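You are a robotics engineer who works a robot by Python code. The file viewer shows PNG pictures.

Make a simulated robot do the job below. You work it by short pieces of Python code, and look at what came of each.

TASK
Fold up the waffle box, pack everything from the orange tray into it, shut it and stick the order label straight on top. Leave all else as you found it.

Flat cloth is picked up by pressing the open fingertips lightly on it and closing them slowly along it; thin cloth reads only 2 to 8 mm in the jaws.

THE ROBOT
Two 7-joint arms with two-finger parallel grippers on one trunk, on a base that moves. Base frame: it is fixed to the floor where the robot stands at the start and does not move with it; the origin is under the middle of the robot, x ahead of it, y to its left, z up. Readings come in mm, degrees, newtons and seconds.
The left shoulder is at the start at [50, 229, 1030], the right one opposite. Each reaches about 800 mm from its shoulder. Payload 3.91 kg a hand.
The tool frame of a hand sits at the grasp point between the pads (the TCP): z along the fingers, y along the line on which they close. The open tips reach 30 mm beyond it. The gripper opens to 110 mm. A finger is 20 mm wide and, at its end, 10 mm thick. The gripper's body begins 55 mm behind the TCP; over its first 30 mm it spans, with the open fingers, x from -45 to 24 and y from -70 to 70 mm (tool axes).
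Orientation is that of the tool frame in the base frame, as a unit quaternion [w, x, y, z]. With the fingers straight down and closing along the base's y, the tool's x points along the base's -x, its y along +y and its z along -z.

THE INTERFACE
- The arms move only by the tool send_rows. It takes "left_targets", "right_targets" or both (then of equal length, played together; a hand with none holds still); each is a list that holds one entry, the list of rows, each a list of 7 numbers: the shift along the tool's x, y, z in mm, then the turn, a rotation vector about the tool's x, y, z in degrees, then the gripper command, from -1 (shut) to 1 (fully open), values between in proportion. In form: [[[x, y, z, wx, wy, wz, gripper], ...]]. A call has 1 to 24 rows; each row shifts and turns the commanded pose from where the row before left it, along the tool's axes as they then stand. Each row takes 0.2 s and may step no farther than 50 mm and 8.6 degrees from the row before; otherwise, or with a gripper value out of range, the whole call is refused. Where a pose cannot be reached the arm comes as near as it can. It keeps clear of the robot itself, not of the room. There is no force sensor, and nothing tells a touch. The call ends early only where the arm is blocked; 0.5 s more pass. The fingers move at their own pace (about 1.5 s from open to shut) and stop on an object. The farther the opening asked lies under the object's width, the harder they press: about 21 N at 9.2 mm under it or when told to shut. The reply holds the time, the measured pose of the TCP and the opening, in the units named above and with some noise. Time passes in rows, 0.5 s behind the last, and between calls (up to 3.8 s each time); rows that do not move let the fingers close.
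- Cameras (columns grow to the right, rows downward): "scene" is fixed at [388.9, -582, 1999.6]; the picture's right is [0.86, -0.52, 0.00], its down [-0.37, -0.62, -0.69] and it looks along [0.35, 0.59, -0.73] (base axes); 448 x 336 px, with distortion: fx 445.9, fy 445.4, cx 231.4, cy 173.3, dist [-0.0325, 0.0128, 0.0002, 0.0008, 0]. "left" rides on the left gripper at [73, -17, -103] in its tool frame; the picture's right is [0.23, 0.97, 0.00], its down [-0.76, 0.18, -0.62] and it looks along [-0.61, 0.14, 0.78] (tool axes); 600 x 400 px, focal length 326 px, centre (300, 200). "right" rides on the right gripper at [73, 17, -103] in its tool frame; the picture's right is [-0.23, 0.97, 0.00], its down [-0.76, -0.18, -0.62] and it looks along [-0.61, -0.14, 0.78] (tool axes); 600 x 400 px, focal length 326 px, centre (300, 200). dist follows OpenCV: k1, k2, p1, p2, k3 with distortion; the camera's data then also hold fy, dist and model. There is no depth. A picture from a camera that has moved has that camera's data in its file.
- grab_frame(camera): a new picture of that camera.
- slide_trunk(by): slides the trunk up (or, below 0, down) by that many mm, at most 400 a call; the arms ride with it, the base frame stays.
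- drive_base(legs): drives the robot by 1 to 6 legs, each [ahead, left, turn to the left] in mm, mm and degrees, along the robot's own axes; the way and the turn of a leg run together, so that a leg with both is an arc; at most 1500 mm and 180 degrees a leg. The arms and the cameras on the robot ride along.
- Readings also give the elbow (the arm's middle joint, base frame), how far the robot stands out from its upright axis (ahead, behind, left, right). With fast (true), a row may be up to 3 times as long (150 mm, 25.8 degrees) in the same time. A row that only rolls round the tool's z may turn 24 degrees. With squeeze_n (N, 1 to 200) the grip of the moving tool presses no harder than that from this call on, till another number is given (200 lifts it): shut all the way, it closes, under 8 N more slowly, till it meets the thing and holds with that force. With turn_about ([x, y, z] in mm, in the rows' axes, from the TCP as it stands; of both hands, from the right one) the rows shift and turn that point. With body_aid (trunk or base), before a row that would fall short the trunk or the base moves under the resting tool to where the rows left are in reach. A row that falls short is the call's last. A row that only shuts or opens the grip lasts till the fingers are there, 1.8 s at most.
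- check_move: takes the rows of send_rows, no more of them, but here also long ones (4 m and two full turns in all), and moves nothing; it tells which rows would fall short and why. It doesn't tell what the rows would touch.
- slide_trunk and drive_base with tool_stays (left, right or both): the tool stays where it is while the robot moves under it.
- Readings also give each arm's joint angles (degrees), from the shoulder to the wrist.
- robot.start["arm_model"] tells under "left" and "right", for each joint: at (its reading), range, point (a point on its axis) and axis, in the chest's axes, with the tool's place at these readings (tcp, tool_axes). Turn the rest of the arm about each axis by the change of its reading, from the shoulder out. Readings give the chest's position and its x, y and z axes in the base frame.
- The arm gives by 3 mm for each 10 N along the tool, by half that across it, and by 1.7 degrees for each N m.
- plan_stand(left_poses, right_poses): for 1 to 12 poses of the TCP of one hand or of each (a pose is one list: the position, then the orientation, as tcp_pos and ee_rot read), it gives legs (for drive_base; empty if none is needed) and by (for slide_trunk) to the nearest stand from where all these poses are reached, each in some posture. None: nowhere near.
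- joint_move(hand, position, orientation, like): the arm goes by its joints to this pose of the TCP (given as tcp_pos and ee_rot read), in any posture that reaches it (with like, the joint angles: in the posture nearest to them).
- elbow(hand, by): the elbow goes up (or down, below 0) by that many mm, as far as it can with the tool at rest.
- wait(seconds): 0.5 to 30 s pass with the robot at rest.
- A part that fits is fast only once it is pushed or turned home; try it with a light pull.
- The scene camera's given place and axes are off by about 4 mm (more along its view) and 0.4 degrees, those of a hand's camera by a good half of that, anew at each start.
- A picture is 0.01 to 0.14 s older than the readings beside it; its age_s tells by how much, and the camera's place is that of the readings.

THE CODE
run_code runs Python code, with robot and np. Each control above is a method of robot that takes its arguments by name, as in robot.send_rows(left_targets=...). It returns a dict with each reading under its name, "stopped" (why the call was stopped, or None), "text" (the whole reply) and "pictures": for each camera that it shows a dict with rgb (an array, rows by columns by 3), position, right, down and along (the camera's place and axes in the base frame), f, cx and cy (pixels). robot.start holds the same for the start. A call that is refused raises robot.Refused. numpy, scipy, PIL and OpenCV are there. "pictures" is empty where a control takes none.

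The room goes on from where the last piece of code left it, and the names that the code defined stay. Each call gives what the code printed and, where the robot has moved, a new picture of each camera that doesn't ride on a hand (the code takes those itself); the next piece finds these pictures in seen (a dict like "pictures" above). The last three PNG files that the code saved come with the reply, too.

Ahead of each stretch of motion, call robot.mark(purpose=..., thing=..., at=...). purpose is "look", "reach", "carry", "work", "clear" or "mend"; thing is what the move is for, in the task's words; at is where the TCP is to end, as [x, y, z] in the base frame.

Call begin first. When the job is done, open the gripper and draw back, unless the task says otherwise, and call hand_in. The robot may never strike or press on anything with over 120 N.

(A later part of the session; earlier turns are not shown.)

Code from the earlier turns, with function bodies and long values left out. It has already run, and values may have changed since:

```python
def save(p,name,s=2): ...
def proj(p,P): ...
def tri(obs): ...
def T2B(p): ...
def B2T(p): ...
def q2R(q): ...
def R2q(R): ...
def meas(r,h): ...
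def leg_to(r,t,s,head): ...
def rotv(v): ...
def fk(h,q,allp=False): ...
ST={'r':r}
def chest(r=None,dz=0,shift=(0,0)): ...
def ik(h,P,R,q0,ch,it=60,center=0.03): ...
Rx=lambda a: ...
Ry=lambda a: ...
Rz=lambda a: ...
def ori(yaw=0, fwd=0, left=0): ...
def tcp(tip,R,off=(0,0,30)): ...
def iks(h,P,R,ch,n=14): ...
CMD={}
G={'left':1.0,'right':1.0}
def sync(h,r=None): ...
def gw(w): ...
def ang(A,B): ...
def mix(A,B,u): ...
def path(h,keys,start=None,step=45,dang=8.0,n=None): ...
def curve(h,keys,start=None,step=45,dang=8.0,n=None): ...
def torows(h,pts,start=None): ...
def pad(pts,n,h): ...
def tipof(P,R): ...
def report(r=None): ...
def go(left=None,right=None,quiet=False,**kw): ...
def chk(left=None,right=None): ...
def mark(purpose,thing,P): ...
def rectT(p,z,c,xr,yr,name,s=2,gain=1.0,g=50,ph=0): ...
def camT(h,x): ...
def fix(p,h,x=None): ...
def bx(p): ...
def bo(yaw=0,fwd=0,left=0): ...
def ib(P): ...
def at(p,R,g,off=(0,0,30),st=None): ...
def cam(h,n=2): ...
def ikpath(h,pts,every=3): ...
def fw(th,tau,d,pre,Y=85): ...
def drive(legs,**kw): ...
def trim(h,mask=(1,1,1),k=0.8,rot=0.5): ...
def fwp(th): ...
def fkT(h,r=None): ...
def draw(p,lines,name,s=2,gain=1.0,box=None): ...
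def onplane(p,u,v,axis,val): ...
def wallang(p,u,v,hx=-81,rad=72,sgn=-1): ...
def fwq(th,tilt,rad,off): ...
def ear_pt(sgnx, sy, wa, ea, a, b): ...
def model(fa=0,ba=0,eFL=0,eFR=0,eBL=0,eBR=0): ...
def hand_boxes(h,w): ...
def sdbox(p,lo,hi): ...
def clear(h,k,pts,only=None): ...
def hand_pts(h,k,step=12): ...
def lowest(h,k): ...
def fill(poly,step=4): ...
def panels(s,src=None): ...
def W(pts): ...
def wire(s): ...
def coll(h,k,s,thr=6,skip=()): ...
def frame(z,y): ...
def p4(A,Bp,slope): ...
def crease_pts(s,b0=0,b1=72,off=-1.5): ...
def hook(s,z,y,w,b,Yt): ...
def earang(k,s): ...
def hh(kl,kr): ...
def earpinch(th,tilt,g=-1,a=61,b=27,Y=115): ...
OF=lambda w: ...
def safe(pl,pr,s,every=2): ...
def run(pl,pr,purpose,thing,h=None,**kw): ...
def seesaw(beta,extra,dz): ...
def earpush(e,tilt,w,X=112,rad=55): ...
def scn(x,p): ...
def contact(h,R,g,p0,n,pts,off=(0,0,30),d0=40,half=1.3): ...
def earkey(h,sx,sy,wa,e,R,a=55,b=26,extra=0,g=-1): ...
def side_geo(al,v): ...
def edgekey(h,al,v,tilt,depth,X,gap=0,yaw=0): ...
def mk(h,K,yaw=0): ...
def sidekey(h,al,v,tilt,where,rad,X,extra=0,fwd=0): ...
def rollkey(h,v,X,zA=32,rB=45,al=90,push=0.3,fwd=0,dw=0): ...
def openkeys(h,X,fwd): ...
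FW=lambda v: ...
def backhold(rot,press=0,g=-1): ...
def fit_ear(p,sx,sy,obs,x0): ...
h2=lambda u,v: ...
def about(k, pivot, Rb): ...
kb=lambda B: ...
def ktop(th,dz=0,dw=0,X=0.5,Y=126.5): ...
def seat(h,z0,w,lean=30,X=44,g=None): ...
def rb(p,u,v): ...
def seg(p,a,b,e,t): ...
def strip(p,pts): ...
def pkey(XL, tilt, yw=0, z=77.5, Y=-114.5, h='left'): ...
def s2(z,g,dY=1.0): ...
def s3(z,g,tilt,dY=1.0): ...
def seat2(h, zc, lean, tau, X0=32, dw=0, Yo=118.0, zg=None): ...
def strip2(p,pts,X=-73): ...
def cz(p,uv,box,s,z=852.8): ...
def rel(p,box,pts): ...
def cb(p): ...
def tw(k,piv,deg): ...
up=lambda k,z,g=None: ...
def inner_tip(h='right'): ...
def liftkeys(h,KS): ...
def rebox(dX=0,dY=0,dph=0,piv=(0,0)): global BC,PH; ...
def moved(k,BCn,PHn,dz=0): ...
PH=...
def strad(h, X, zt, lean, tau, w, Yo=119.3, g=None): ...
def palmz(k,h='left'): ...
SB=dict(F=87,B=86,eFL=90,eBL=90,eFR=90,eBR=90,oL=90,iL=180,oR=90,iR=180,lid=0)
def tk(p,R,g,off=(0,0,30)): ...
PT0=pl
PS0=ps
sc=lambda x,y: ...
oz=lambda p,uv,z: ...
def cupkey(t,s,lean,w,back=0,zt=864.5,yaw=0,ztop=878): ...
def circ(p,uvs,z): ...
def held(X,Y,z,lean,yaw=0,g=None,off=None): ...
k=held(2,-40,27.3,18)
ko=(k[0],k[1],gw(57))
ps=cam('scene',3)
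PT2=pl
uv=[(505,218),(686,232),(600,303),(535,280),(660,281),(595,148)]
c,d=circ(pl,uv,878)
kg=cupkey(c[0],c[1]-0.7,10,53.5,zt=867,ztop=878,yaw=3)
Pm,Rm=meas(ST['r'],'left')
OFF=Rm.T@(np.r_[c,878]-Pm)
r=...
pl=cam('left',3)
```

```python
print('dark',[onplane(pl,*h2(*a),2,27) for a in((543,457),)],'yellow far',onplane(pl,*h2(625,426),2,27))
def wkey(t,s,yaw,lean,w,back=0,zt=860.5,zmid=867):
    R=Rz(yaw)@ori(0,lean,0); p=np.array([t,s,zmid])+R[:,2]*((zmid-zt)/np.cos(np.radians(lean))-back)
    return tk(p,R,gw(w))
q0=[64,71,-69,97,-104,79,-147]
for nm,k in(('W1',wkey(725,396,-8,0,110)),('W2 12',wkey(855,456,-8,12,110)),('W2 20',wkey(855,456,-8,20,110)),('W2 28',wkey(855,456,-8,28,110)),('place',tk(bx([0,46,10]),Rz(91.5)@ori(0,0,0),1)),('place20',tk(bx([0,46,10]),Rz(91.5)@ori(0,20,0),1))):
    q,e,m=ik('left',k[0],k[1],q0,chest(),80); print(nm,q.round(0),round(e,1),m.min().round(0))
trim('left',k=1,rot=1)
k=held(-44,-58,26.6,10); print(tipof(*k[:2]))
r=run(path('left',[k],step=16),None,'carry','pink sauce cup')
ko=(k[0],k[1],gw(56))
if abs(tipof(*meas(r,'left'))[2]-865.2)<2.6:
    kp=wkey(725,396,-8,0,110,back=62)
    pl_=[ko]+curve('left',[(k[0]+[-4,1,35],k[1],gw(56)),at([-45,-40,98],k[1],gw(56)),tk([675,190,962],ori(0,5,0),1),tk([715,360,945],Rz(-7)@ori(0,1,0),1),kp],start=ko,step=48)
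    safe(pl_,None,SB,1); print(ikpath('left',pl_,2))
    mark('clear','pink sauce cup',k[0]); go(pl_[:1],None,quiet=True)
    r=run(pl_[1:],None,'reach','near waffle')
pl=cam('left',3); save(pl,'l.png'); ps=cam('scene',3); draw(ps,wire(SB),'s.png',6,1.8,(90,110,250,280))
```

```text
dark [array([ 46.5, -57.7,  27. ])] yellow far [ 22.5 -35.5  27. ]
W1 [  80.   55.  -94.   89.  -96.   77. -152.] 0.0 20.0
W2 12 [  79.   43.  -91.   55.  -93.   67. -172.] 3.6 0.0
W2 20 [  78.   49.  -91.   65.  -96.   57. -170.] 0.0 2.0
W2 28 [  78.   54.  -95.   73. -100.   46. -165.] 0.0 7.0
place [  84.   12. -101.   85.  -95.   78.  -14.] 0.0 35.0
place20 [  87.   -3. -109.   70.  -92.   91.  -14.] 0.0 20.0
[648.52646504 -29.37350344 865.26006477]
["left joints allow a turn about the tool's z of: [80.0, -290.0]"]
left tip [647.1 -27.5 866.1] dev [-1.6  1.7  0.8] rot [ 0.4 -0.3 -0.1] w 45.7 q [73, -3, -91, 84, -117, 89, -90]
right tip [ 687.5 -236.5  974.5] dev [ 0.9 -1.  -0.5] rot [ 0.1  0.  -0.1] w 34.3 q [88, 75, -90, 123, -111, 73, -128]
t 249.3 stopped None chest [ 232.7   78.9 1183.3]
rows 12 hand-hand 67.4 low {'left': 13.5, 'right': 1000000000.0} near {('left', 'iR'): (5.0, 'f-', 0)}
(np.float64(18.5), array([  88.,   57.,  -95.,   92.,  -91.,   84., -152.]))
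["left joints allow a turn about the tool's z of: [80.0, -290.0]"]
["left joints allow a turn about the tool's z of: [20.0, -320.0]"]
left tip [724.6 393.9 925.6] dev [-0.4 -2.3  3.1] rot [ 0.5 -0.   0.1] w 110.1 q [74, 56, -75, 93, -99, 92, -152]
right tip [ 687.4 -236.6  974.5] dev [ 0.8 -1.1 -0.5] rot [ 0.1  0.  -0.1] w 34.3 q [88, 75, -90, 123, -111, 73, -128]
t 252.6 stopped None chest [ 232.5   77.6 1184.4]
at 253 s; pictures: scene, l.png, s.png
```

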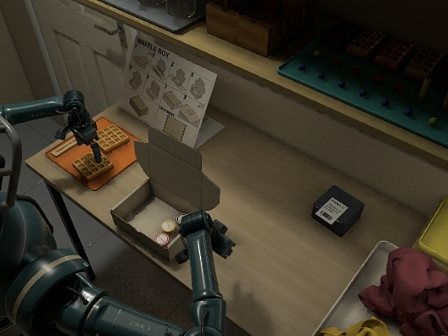

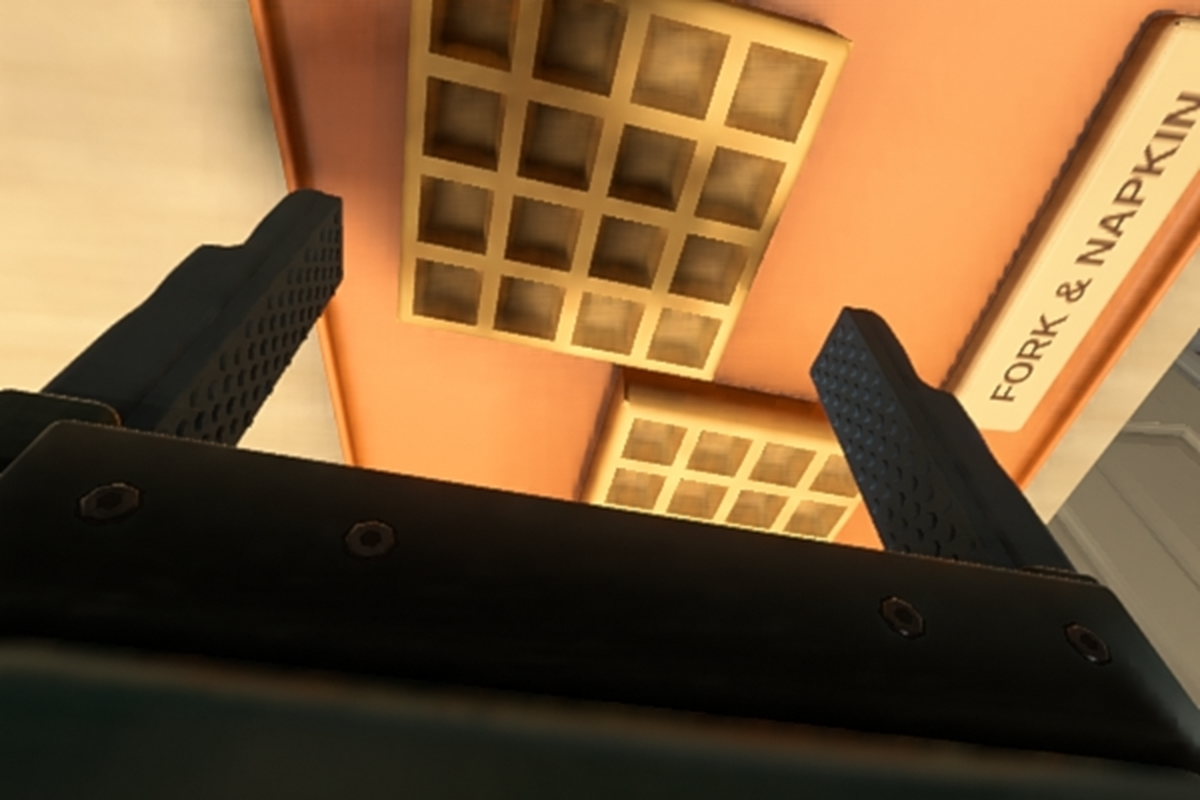

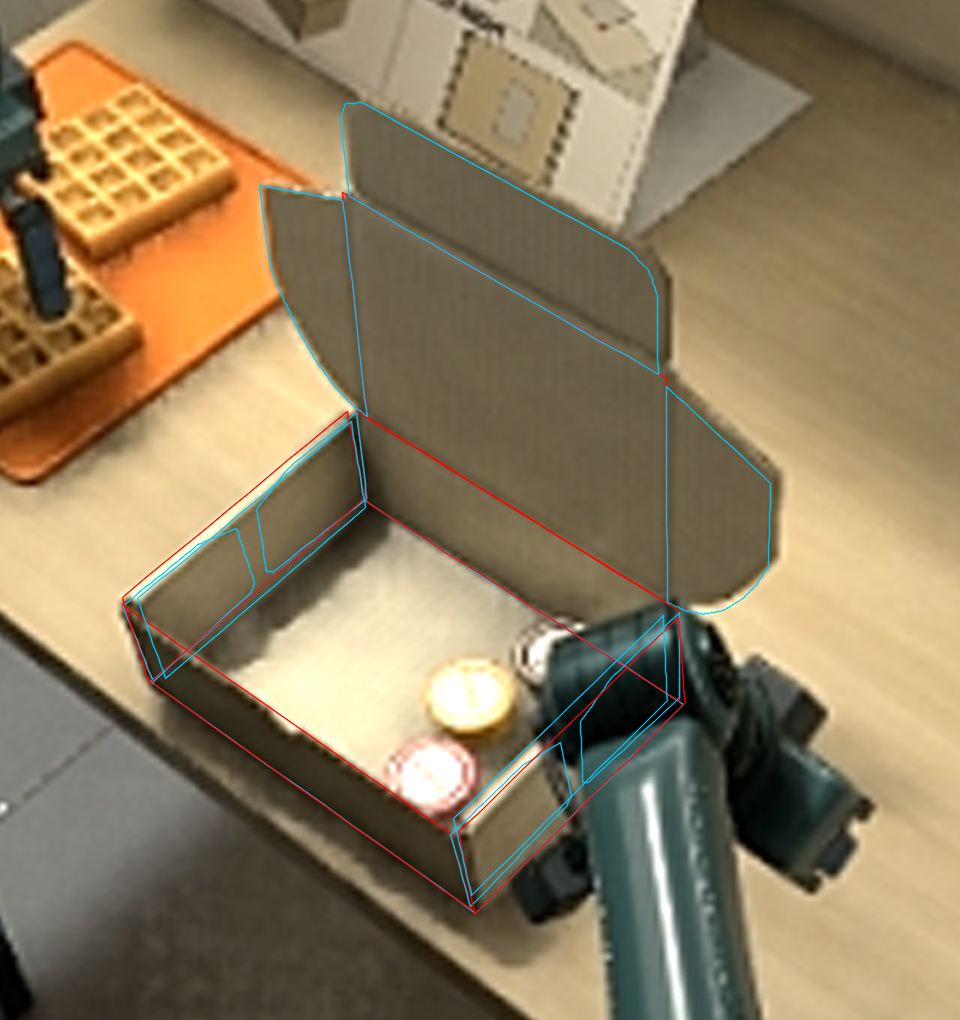

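```python
PT3=pl
for n,a,b in(('W1 fr',(398,319),(316,38)),('W1 fl',(712,381),(588,139)),('W2 nr',(625,400),(511,159))):
    X,e=tri([(pl,*h2(*a)),(PT0,*h2(*b))]); print(n,B2T(X).round(1),e)
X,e=tri([(pl,*h2(1022,431)),(PT2,*h2(696,449))]); print('pk fl',B2T(X).round(1),e)
X,e=tri([(pl,*h2(1163,19)),(PT2,*h2(860,84))]); print('pk nr',B2T(X).round(1),e)
for z in (873,876):
    q={n:oz(pl,h2(*a),z)[:2] for n,a in dict(fr=(398,319),fl=(712,381),nl=(853,42),r0=(413,0)).items()}
    u=(q['fl']-q['nl']); L=np.linalg.norm(u); u/=L; u2=q['fr']-q['r0']; u2/=np.linalg.norm(u2); nrm=np.array([-u[1],u[0]])
    print(z,q,'len',L.round(1),'yaw',np.degrees(np.arctan2(u[1],u[0])).round(1),np.degrees(np.arctan2(u2[1],u2[0])).round(1),'width',((q['fl']-q['fr'])@nrm).round(1),((q['nl']-q['r0'])@nrm).round(1),'centre',((q['fr']+q['nl'])/2).round(1))
# where the pads' inner faces are seen
Pm,Rm=meas(ST['r'],'left')
for y in(-55,55): print([ (np.array(proj(pl,T2B(Pm+Rm@np.array([x,y,30]))))*2+0.5).round(0) for x in(10,-10)])
```

```text
W1 fr [778.4 330.9 859.4] [0.2, 0.2]
W1 fl [785.4 440.7 872.6] [0.2, 0.2]
W2 nr [805.  411.6 865.1] [2.4, 2.4]
pk fl [801.4 564.  868.1] [0.4, 0.4]
pk nr [669.  541.7 854.5] [0.7, 0.7]
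873 {'fr': array([769.5, 335.1]), 'fl': array([784.8, 440.7]), 'nl': array([678.8, 454.2]), 'r0': array([679.8, 347.5])} len 106.9 yaw -7.3 -7.9 width 106.7 105.7 centre [724.2 394.6]
876 {'fr': array([767.6, 336. ]), 'fl': array([782.6, 439.8]), 'nl': array([678.3, 453.2]), 'r0': array([679.4, 348.2])} len 105.2 yaw -7.3 -7.9 width 104.9 104.0 centre [723.  394.6]
[array([[333., 194.]]), array([[335., 281.]])]
[array([[840., 305.]]), array([[803., 375.]])]
at 253 s; pictures: none, as the robot has not moved
```

```python
trim('left',k=1,rot=1)
k1=wkey(723.5,393,-7.6,0,110,zt=882)
r=run(path('left',[k1],step=24),None,'reach','near waffle')
pl=cam('left',3); save(pl,'l.png')
```

```text
["left joints allow a turn about the tool's z of: [20.0, -330.0]"]
left tip [724.4 393.6 882.7] dev [0.9 0.6 0.7] rot [-0.1 -0.1 -0.3] w 110.1 q [70, 56, -76, 91, -101, 87, -153]
right tip [ 687.4 -236.4  974.5] dev [ 0.8 -0.9 -0.5] rot [ 0.1  0.  -0.1] w 34.3 q [88, 75, -90, 123, -111, 73, -128]
t 253.5 stopped None chest [ 232.5   77.7 1184.4]
at 253 s; pictures: scene, l.png
```

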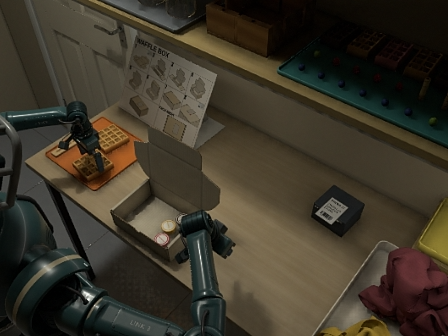

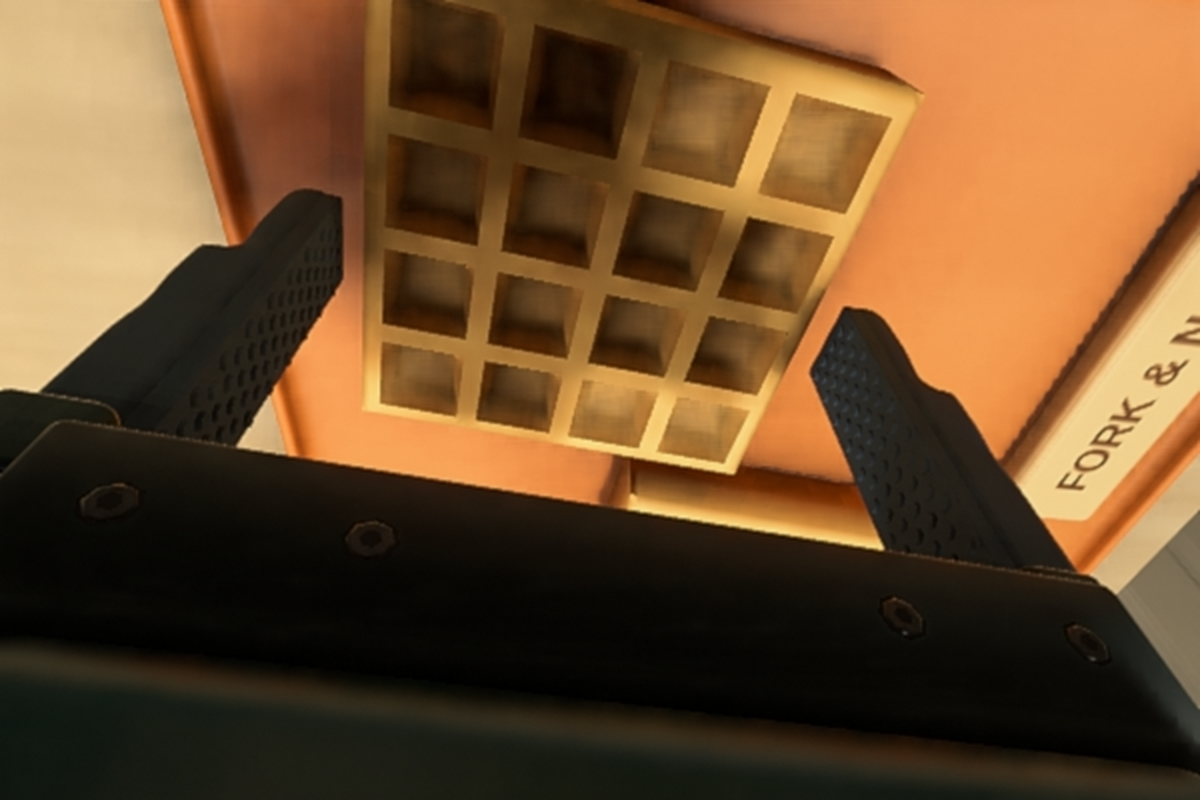

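```python
k2=wkey(723,393.9,-7.6,0,110,zt=860)
r=run(path('left',[k2],step=12)+[(k2[0],k2[1],gw(90))],None,'reach','near waffle',squeeze_n=8)
Pm,Rm=meas(ST['r'],'left'); zpick=tipof(Pm,Rm)[2]; print(r['left_width'],zpick)
pl=cam('left',2); save(pl,'l0.png')
if 99<r['left_width']<108 and zpick<863:
    P,R=CMD['left']; g=G['left']
    keys=[(P+[0,0,35],R,g),tk([705,350,945],Rz(15)@ori(),g),tk([685,220,962],Rz(58)@ori(),g),at([-3,75,110],bo(86),g),at([0,46,92],bo(90),g)]
    pl_=curve('left',keys,step=45,dang=8.4); safe(pl_,None,SB,1); print(ikpath('left',pl_,2))
    r=run(pl_,None,'carry','near waffle')
pl=cam('left',3); draw(pl,wire(SB),'l.png',2,1.2)
```

```text
["left joints allow a turn about the tool's z of: [20.0, -330.0]"]
left tip [722.8 396.4 861.9] dev [-0.2  2.6  1.9] rot [-0.1 -0.1 -0.3] w 105.0 q [68, 55, -77, 90, -102, 84, -153]
right tip [ 687.5 -236.4  974.4] dev [ 0.9 -0.9 -0.6] rot [ 0.1  0.  -0.1] w 34.3 q [88, 75, -90, 123, -111, 73, -128]
t 254.9 stopped None chest [ 232.6   77.7 1184.4]
105.0 861.9001200357707
rows 13 hand-hand 146.2 low {'left': 51.0, 'right': 1000000000.0} near {}
(np.float64(22.4), array([  95.,   13., -101.,   88.,  -85.,   81.,  -14.]))
["left joints allow a turn about the tool's z of: [150.0, -190.0]"]
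left tip [684.9  75.6 943.1] dev [-2.9  0.1  1.1] rot [-0.3 -0.1 -0.2] w 105.0 q [79, 14, -80, 89, -101, 97, -14]
right tip [ 687.5 -236.3  974.6] dev [ 0.9 -0.9 -0.4] rot [ 0.1  0.  -0.1] w 34.3 q [88, 75, -90, 123, -110, 73, -128]
t 258.0 stopped None chest [ 234.2   77.7 1181.4]
at 258 s; pictures: scene, l0.png, l.png
```

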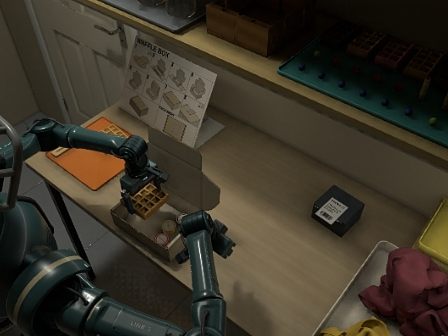

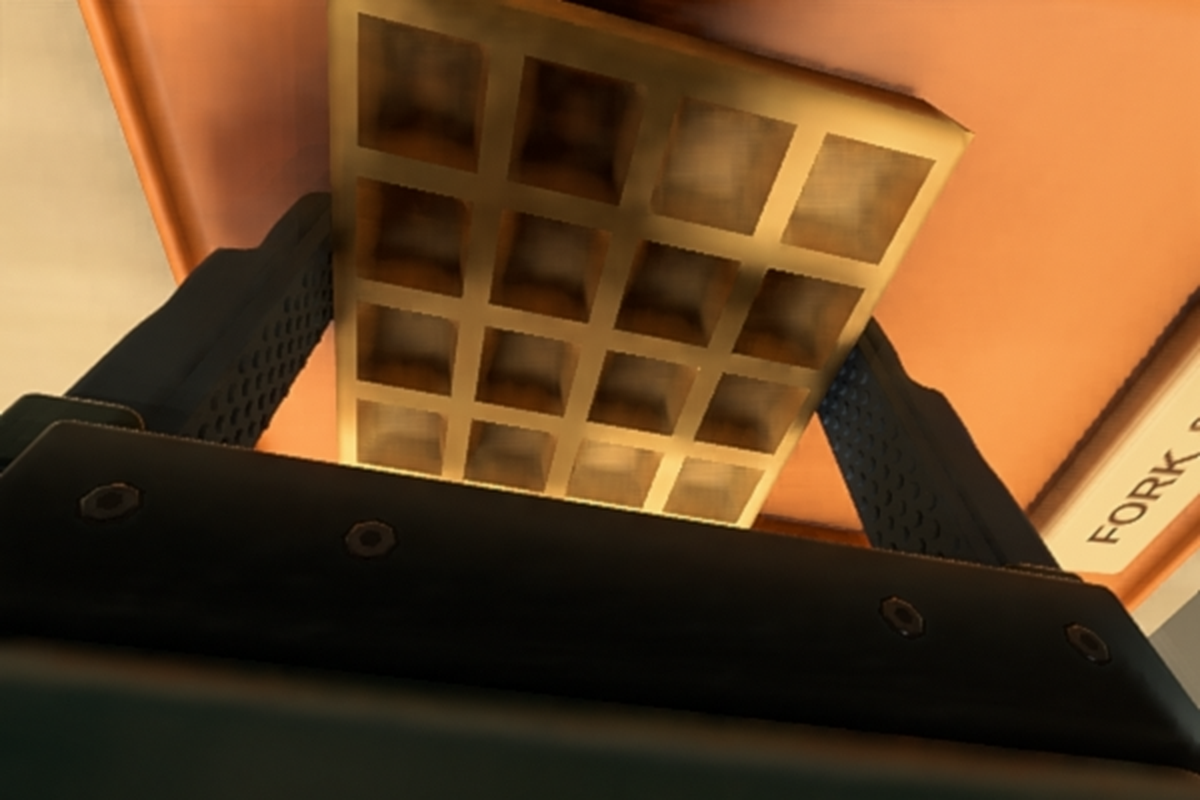

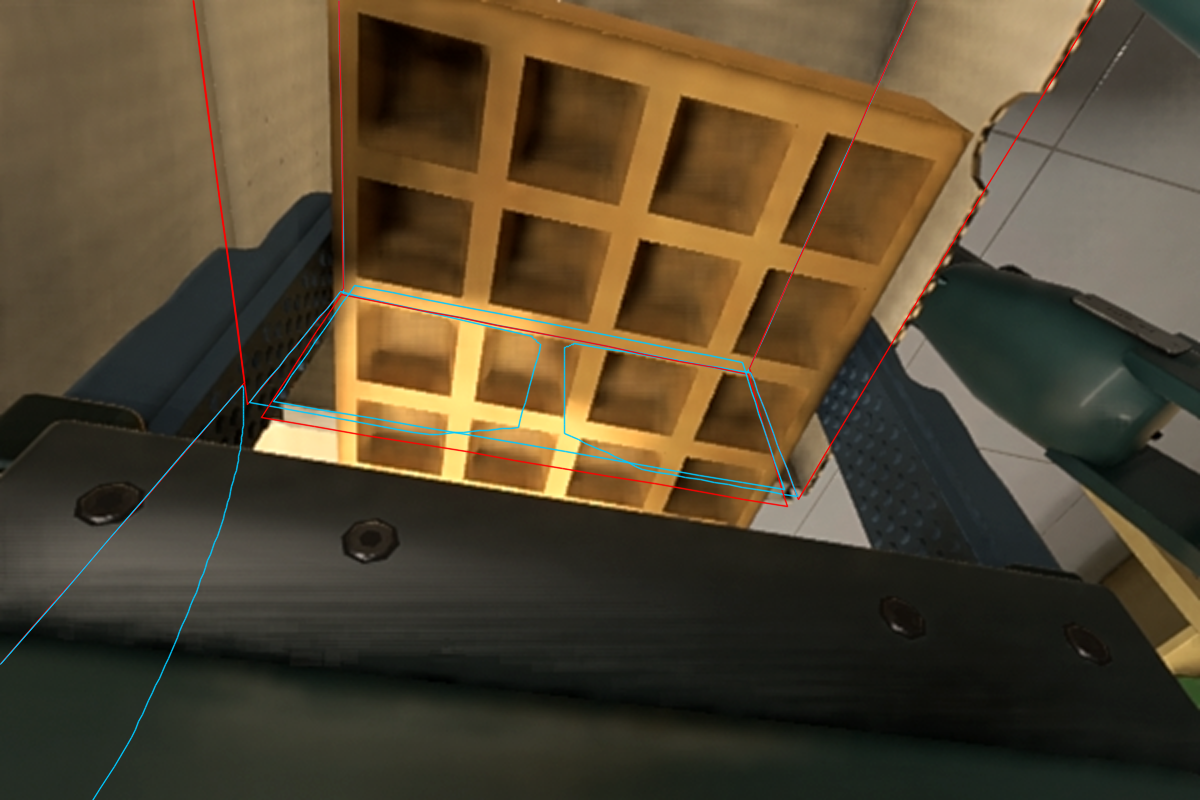

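```python
trim('left',k=1,rot=1); g=G['left']
k=at([-1.5,46,10.3],bo(90),g)
r=run(path('left',[at([-1.5,46,30],bo(90),g,st=32),k+(10,)]),None,'carry','near waffle')
ko=(k[0],k[1],1)
if abs(tipof(*meas(r,'left'))[2]-860.3)<3:
    kp=wkey(855,456,-7.5,26,110,back=45,zt=863)
    pl_=[ko]+curve('left',[at([-1.5,46,50],bo(90),1),at([-2,50,92],bo(88),1),tk([690,190,962],Rz(58)@ori(0,6,0),1),tk([745,370,950],Rz(15)@ori(0,18,0),1),kp],start=ko,step=45,dang=8.4)
    safe(pl_,None,SB,1); print(ikpath('left',pl_+[wkey(855,456,-7.5,26,110,zt=863)],2))
    mark('clear','near waffle',k[0]); go(pl_[:1],None,quiet=True)
    r=run(pl_[1:],None,'reach','far waffle')
pl=cam('left',3); save(pl,'l.png'); ps=cam('scene',3); draw(ps,wire(SB),'s.png',6,1.8,(90,110,250,280))
```

```text
["left joints allow a turn about the tool's z of: [150.0, -200.0]"]
left tip [688.6  78.  862. ] dev [2.3 2.4 1.7] rot [-0.1  0.1 -0.2] w 105.0 q [72, 13, -85, 86, -107, 90, -17]
right tip [ 687.5 -236.5  974.5] dev [ 0.9 -1.  -0.5] rot [ 0.1  0.  -0.1] w 34.3 q [88, 75, -90, 123, -110, 73, -128]
t 259.3 stopped None chest [ 234.3   77.7 1181.4]
rows 16 hand-hand 146.4 low {'left': 10.3, 'right': 1000000000.0} near {('left', 'F'): (7.6, 'f+', 0)}
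(np.float64(6.7), array([  78.,   54.,  -94.,   72.,  -99.,   50., -165.]))
["left joints allow a turn about the tool's z of: [150.0, -200.0]"]
["left joints allow a turn about the tool's z of: [10.0, -340.0]"]
left tip [839.6 459.2 904.1] dev [2.1 0.8 0.6] rot [ 0.1 -0.2 -0. ] w 110.1 q [76, 59, -83, 80, -104, 58, -164]
right tip [ 687.5 -236.5  974.5] dev [ 0.9 -1.  -0.5] rot [ 0.1  0.  -0.1] w 34.3 q [88, 75, -90, 123, -110, 73, -128]
t 263.4 stopped None chest [ 234.2   77.6 1181.4]
at 263 s; pictures: scene, l.png, s.png
```

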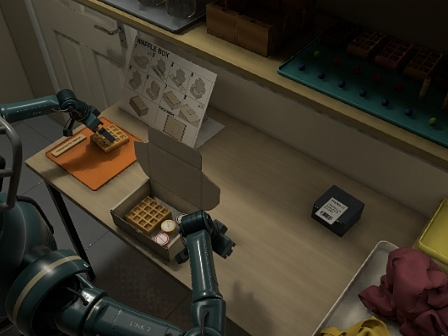

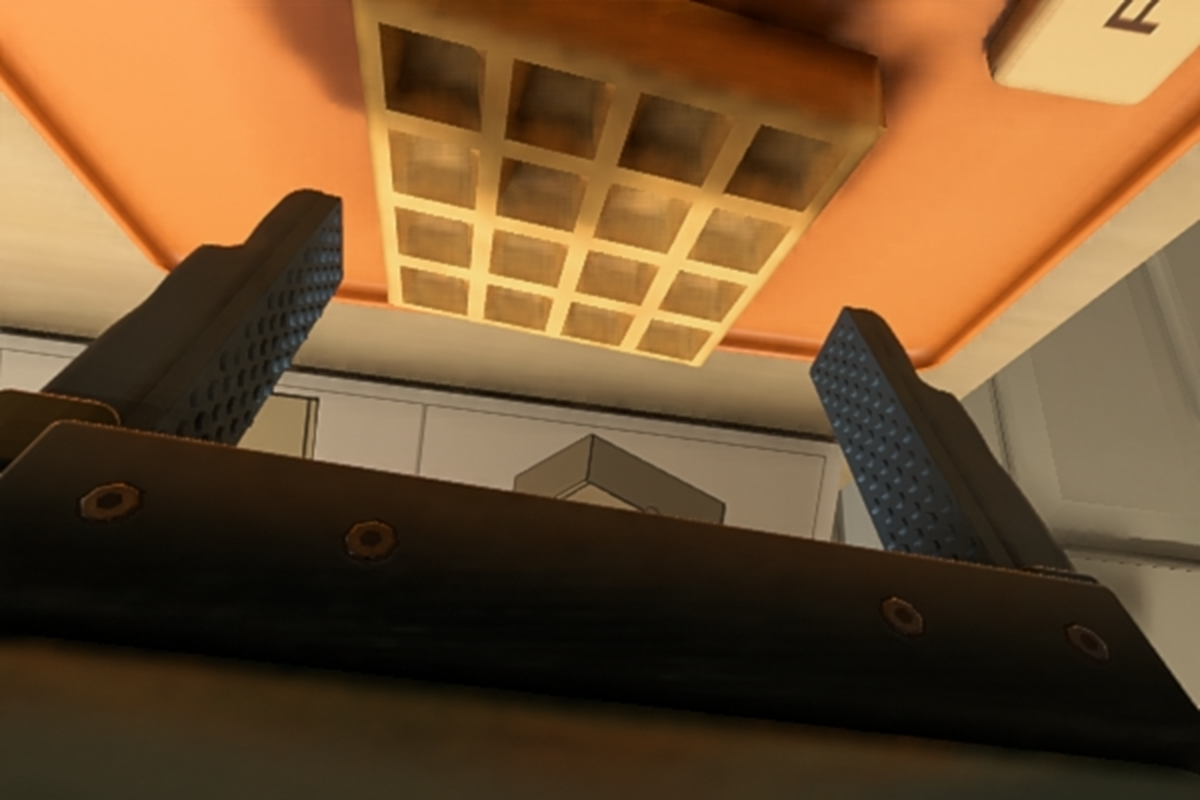

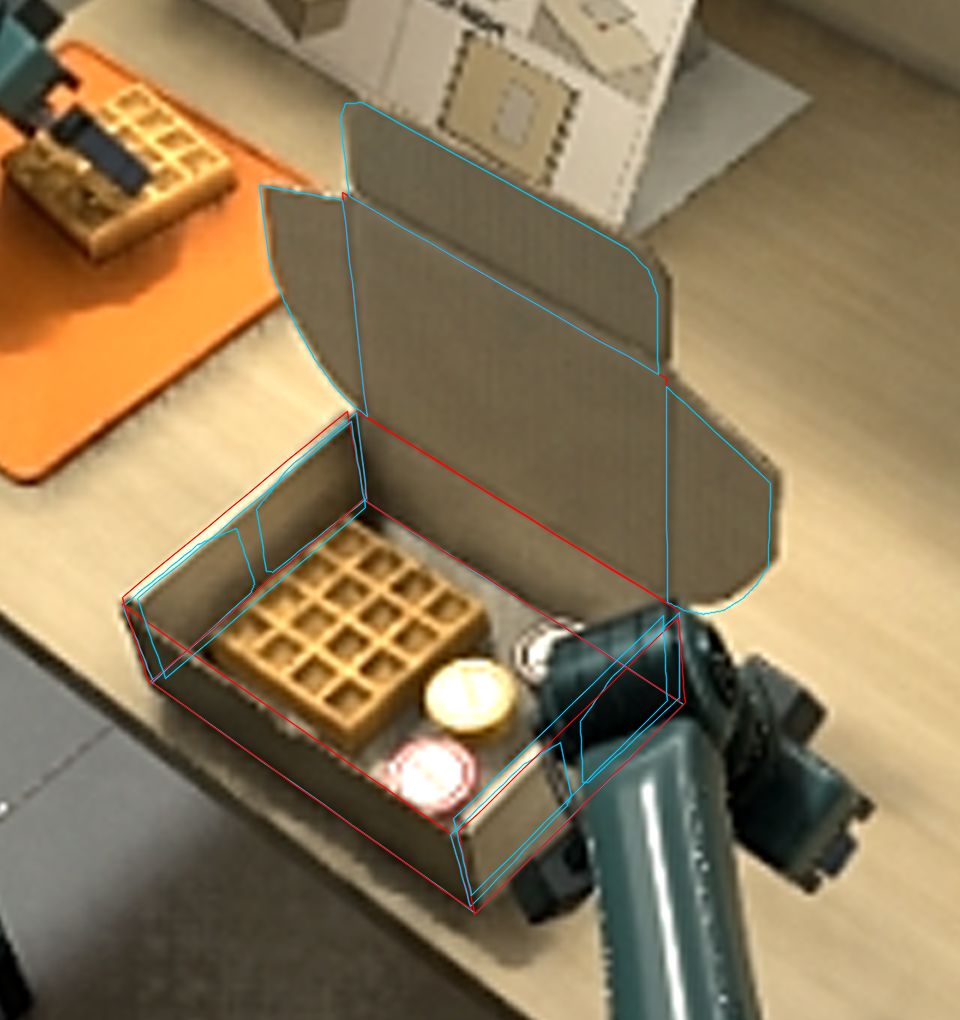

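```python
PT4=pl
for z in (874,876):
    q={n:oz(pl,h2(*a),z)[:2] for n,a in dict(fr=(390,305),fl=(697,368),nl=(886,127),r0=(354,10)).items()}
    u=(q['fl']-q['nl']); L=np.linalg.norm(u); u/=L; u2=q['fr']-q['r0']; u2/=np.linalg.norm(u2); nrm=np.array([-u[1],u[0]])
    print(z,q,'len',L.round(1),'yaw',np.degrees(np.arctan2(u[1],u[0])).round(1),np.degrees(np.arctan2(u2[1],u2[0])).round(1),'width',((q['fl']-q['fr'])@nrm).round(1),((q['nl']-q['r0'])@nrm).round(1),'centre',((q['fr']+q['nl'])/2).round(1))
for n,a,b in(('pk fl',(1139,105),(1022,431)),): X,e=tri([(pl,*h2(*a)),(PT3,*h2(*b))]); print(n,B2T(X).round(1),e)
for n,a,b in(('pk fr',(993,83),(623,428)),('pk fl',(1139,105),(696,449))): X,e=tri([(pl,*h2(*a)),(PT2,*h2(*b))]); print(n,B2T(X).round(1),e)
print('W1 in box',[onplane(ps,90+x/6-.5,110+y/6-.5,2,26) for x,y in((352,521),(488,608),(350,728),(214,632))])
```

```text
874 {'fr': array([905.6, 393.1]), 'fl': array([921.1, 499.4]), 'nl': array([811.2, 515.2]), 'r0': array([802. , 408.5])} len 111.0 yaw -8.2 -8.5 width 107.4 106.9 centre [858.4 454.2]
876 {'fr': array([902.3, 394.3]), 'fl': array([917.6, 498.7]), 'nl': array([809.6, 514.3]), 'r0': array([800.5, 409.4])} len 109.1 yaw -8.2 -8.4 width 105.5 105.1 centre [856.  454.3]
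pk fl [809.5 572.5 858. ] [0.7, 0.7]
pk fr [804.8 535.2 865.2] [0.2, 0.2]
pk fl [805.3 566.2 865. ] [0.2, 0.2]
W1 in box [array([52.7, 94.8, 26. ]), array([53. , -6.4, 26. ]), array([-48.6,  -3.4,  26. ]), array([-47.6,  98.4,  26. ])]
at 263 s; pictures: none, as the robot has not moved
```

```python
trim('left',k=1,rot=1)
k1=wkey(855,454,-8.3,26,110,zt=863,back=25)
r=run(path('left',[k1],step=24),None,'reach','far waffle')
pl=cam('left',3); save(pl,'l.png')
Pm,Rm=meas(ST['r'],'left')
def padgap(p,edgeL,edgeR,z):
    Pm,Rm=meas(ST['r'],'left'); o=[]
    for a in (edgeL,edgeR): o.append(round(float((Rm.T@(oz(p,h2(*a),z)-Pm))[1]),1))
    return o
```

```text
["left joints allow a turn about the tool's z of: [0.0, -340.0]"]
left tip [844.  455.5 885.5] dev [-1.8  0.1  0.2] rot [ 0.2  0.5 -0. ] w 110.1 q [74, 56, -84, 76, -103, 56, -166]
right tip [ 687.5 -236.4  974.1] dev [ 0.9 -0.9 -0.9] rot [ 0.1  0.  -0.1] w 34.3 q [88, 75, -90, 123, -111, 72, -128]
t 264.1 stopped None chest [ 233.2   77.7 1186.2]
at 264 s; pictures: scene, l.png
```

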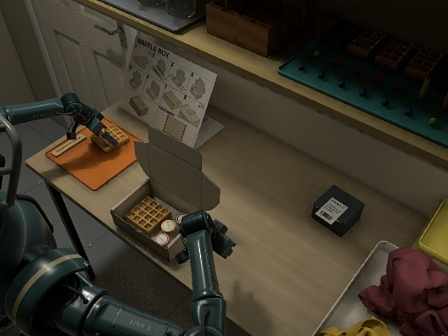

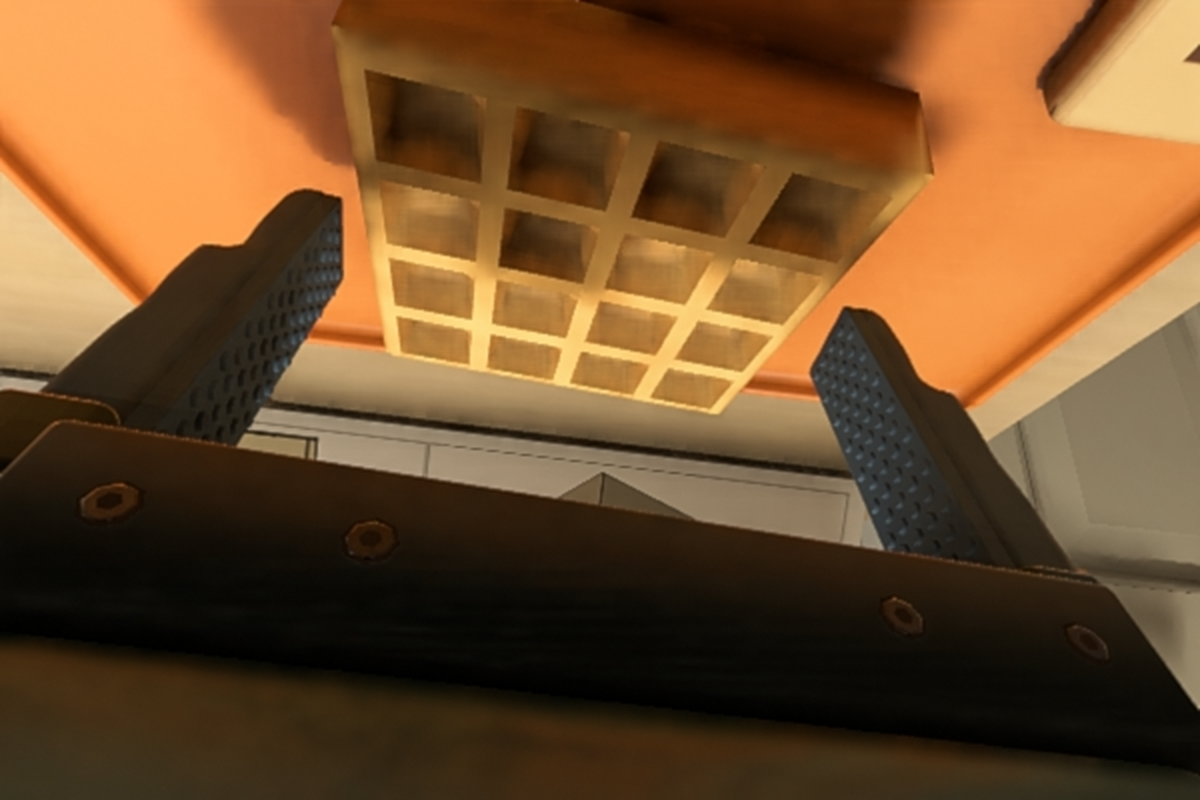

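```python
gp=padgap(pl,(364,205),(817,303),876); print(gp)
dy=np.clip((gp[0]+gp[1])/2-1.2,-2,2); print(dy)
k2=wkey(856,454,-8.3,26,110,zt=863); k2=(k2[0]+k2[1]@np.array([0,dy,0]),k2[1],1)
r=run(path('left',[k2],step=13)+[(k2[0],k2[1],gw(90))],None,'reach','far waffle',squeeze_n=8)
Pm,Rm=meas(ST['r'],'left'); zpick=tipof(Pm,Rm)[2]; print(r['left_width'],zpick)
OFW=Rm.T@(np.array([856,454,854.5])-Pm); OFW[1]=0; print(OFW)
pl=cam('left',2); save(pl,'l0.png')
if 99<r['left_width']<108 and zpick<866.5:
    P,R=CMD['left']; g=G['left']; RL=lambda y:Rz(y)@ori(0,26,0)
    keys=[(P+[-8,1,32],R,g),tk([770,410,945],RL(12),g),tk([700,260,965],RL(55),g),at([-3,75,102],RL(PH+86),g,OFW),at([-1,46,86],RL(PH+90),g,OFW)]
    pl_=curve('left',keys,step=45,dang=8.4); safe(pl_,None,SB,1); print(ikpath('left',pl_+[at([-1,46,26],RL(PH+90),g,OFW)],2))
    r=run(pl_,None,'carry','far waffle')
pl=cam('left',3); draw(pl,wire(SB),'l.png',2,1.2)
```

```text
[-52.7, 52.8]
-1.1500000000000028
["left joints allow a turn about the tool's z of: [0.0, -340.0]"]
left tip [857.9 453.3 863.4] dev [0.4 0.9 0.5] rot [-0.3  0.5 -0. ] w 104.8 q [72, 53, -84, 71, -102, 53, -168]
right tip [ 687.6 -236.5  974.4] dev [ 1.  -1.  -0.6] rot [ 0.1  0.  -0.1] w 34.3 q [88, 75, -90, 123, -111, 72, -128]
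t 265.5 stopped None chest [ 233.3   77.8 1186.2]
104.8 863.4276955196659
[ 5.63194859  0.         37.20120386]
rows 14 hand-hand 91.2 low {'left': 46.4, 'right': 1000000000.0} near {}
(np.float64(10.2), array([  90.,   -7., -111.,   67.,  -88.,   96.,  -14.]))
["left joints allow a turn about the tool's z of: [150.0, -190.0]"]
left tip [685.8  78.7 945.3] dev [-0.8  1.1  0.3] rot [0.1 0.4 0. ] w 104.5 q [95, -5, -106, 70, -86, 102, -14]
right tip [ 687.5 -236.3  974.4] dev [ 0.9 -0.9 -0.6] rot [ 0.1  0.  -0.1] w 34.3 q [88, 75, -90, 123, -111, 72, -128]
t 268.8 stopped None chest [ 233.2   77.9 1186.6]
at 269 s; pictures: scene, l0.png, l.png
```

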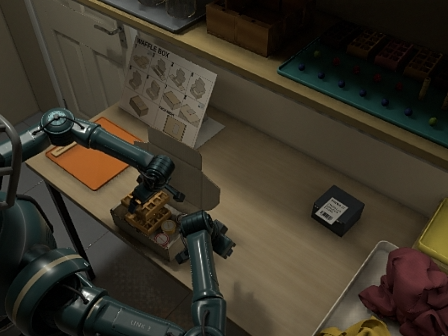

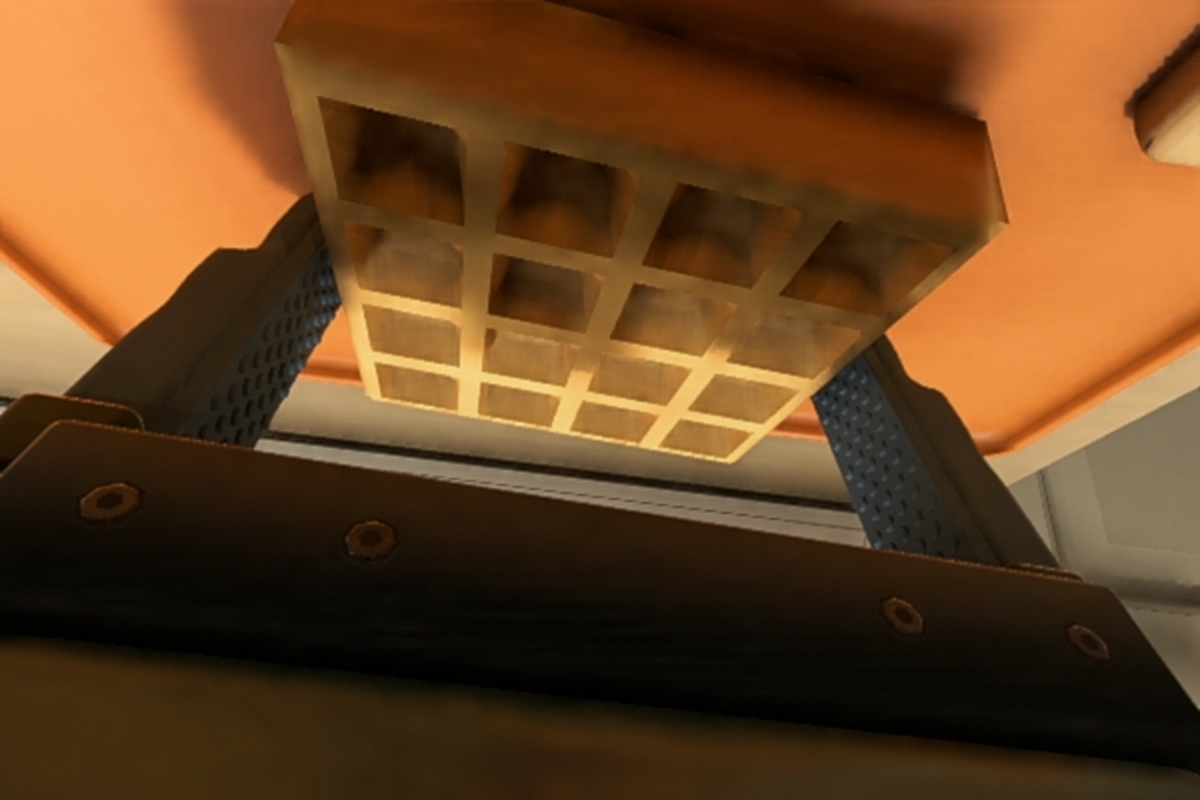

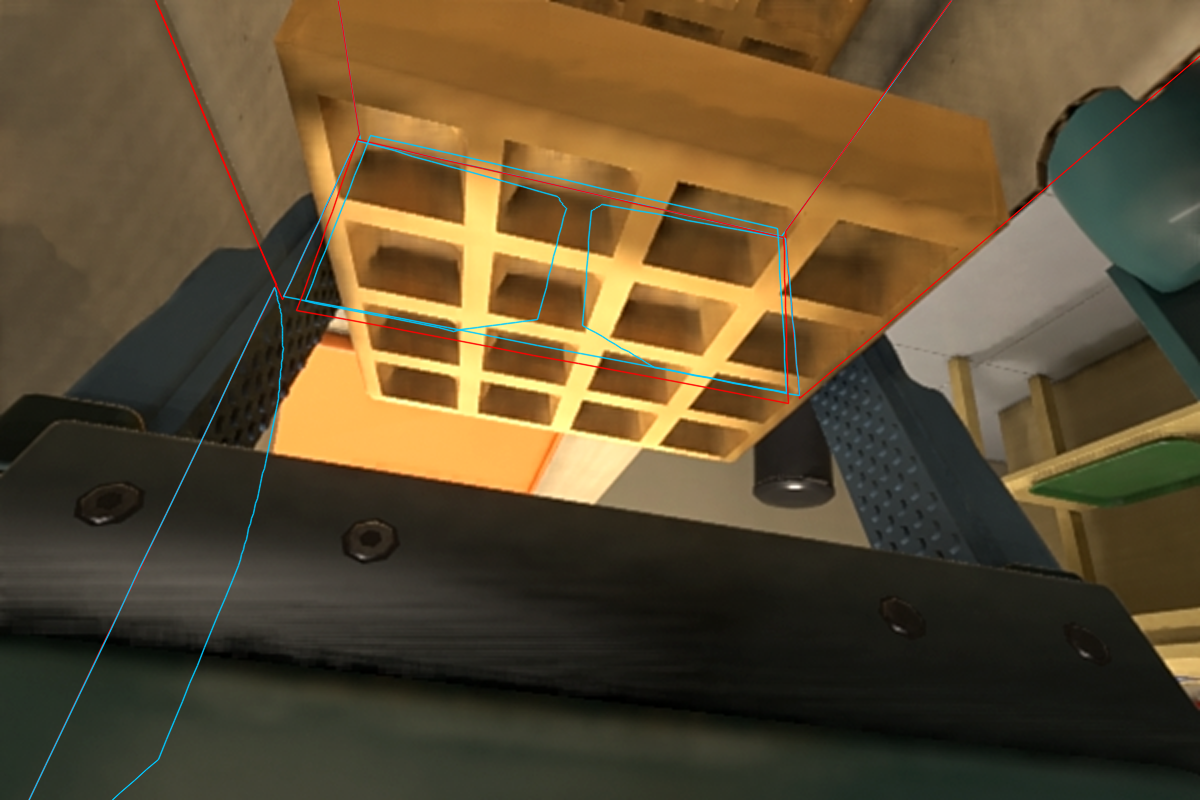

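```python
trim('left',k=1,rot=1); g=G['left']; R90=RL(PH+90)
k=at([-1,44.5,25.3],R90,g,OFW)
r=run(path('left',[at([-1,44.5,42],R90,g,OFW,st=24),k+(9,)]),None,'carry','far waffle')
ko=(k[0],k[1],1); Pm,Rm=meas(r,'left'); zz=ib(Pm+Rm@OFW); print(zz)
if abs(zz[2]-25.5)<3:
    kp=wkey(736.5,554,-2.6,15,42,back=50,zt=860.5,zmid=862)
    pl_=[ko]+curve('left',[(k[0]+[0,0,32],k[1],1),at([-2,55,95],RL(PH+87),1),tk([680,230,962],Rz(56)@ori(0,22,0),gw(42)),tk([705,450,948],Rz(18)@ori(0,17,0),gw(42)),kp],start=ko,step=45,dang=8.4)
    safe(pl_,None,SB,1); print(ikpath('left',pl_+[wkey(736.5,554,-2.6,15,42,zt=860.5,zmid=862)],2))
    mark('clear','far waffle',k[0]); go(pl_[:1],None,quiet=True)
    r=run(pl_[1:],None,'reach','fork and napkin packet')
pl=cam('left',3); save(pl,'l.png'); ps=cam('scene',3); draw(ps,wire(SB),'s.png',6,1.8,(90,110,250,280))
```

```text
["left joints allow a turn about the tool's z of: [150.0, -180.0]"]
left tip [688.6  75.9 888.2] dev [ 1.7 -0.2  3.9] rot [ 0.1 -0.4 -0. ] w 104.7 q [90, -7, -109, 67, -89, 98, -14]
right tip [ 687.1 -236.3  974.7] dev [ 0.5 -0.8 -0.3] rot [ 0.1  0.  -0.1] w 34.3 q [88, 75, -89, 123, -110, 73, -128]
t 269.9 stopped None chest [ 231.6   78.4 1180.7]
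[ 0.89698691 44.25585391 29.20804171]
at 270 s; pictures: scene, l.png, s.png
```

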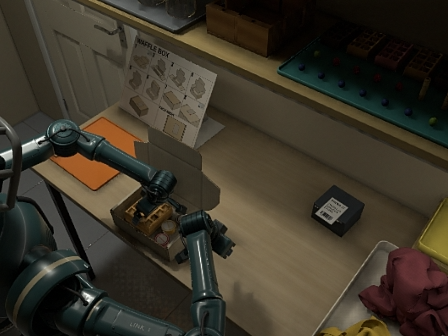

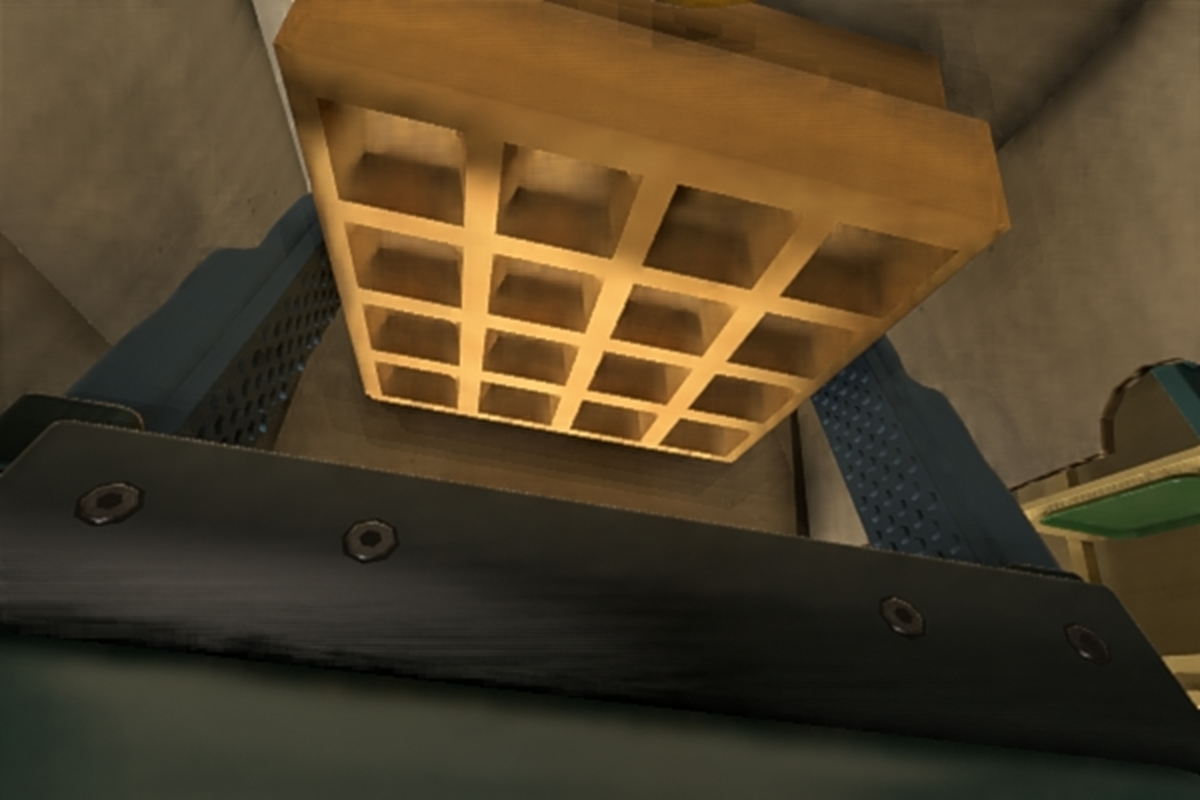

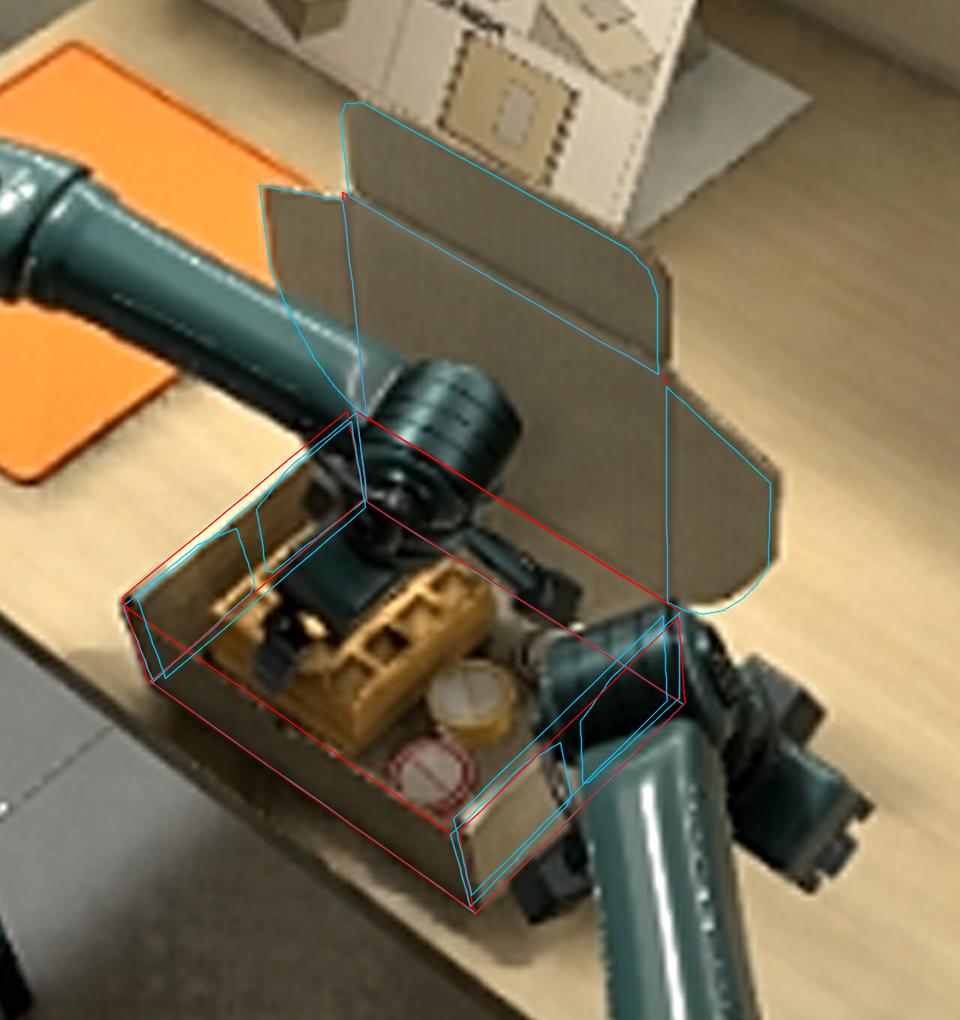

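```python
trim('left',k=0.8,rot=0.5); k=(*CMD['left'],1); ko=k
kp=wkey(736.5,554,-2.6,15,42,back=50,zt=859,zmid=861)
pl_=[ko]+curve('left',[(k[0]+[0,0,32],k[1],1),at([-2,55,98],RL(PH+87),1),tk([680,230,962],Rz(56)@ori(0,22,0),gw(42)),tk([705,450,948],Rz(18)@ori(0,17,0),gw(42)),kp],start=ko,step=45,dang=8.4)
safe(pl_,None,SB,1); print(ikpath('left',pl_+[wkey(736.5,554,-2.6,15,42,zt=859,zmid=861)],2))
mark('clear','far waffle',k[0]); go(pl_[:1],None,quiet=True)
r=run(pl_[1:],None,'reach','fork and napkin packet')
pl=cam('left',3); save(pl,'l.png'); ps=cam('scene',3); draw(ps,wire(SB),'s.png',6,1.8,(90,110,250,280))
```

```text
rows 14 hand-hand 83.2 low {'left': 32.8, 'right': 1000000000.0} near {}
(np.float64(2.1), array([  70.,   72.,  -84.,   84.,  -97.,   61., -170.]))
["left joints allow a turn about the tool's z of: [150.0, -180.0]"]
["left joints allow a turn about the tool's z of: [0.0, -340.0]"]
left tip [724.6 555.4 904.1] dev [ 0.4  0.9 -3.2] rot [-0.1 -0.1  0.1] w 42.4 q [101, 76, -115, 89, -90, 61, -169]
right tip [ 687.6 -236.5  974.4] dev [ 1.  -1.  -0.6] rot [ 0.1  0.  -0.1] w 34.3 q [88, 75, -90, 123, -110, 73, -128]
t 274.2 stopped None chest [ 233.2   77.6 1180.7]
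at 274 s; pictures: scene, l.png, s.png
```

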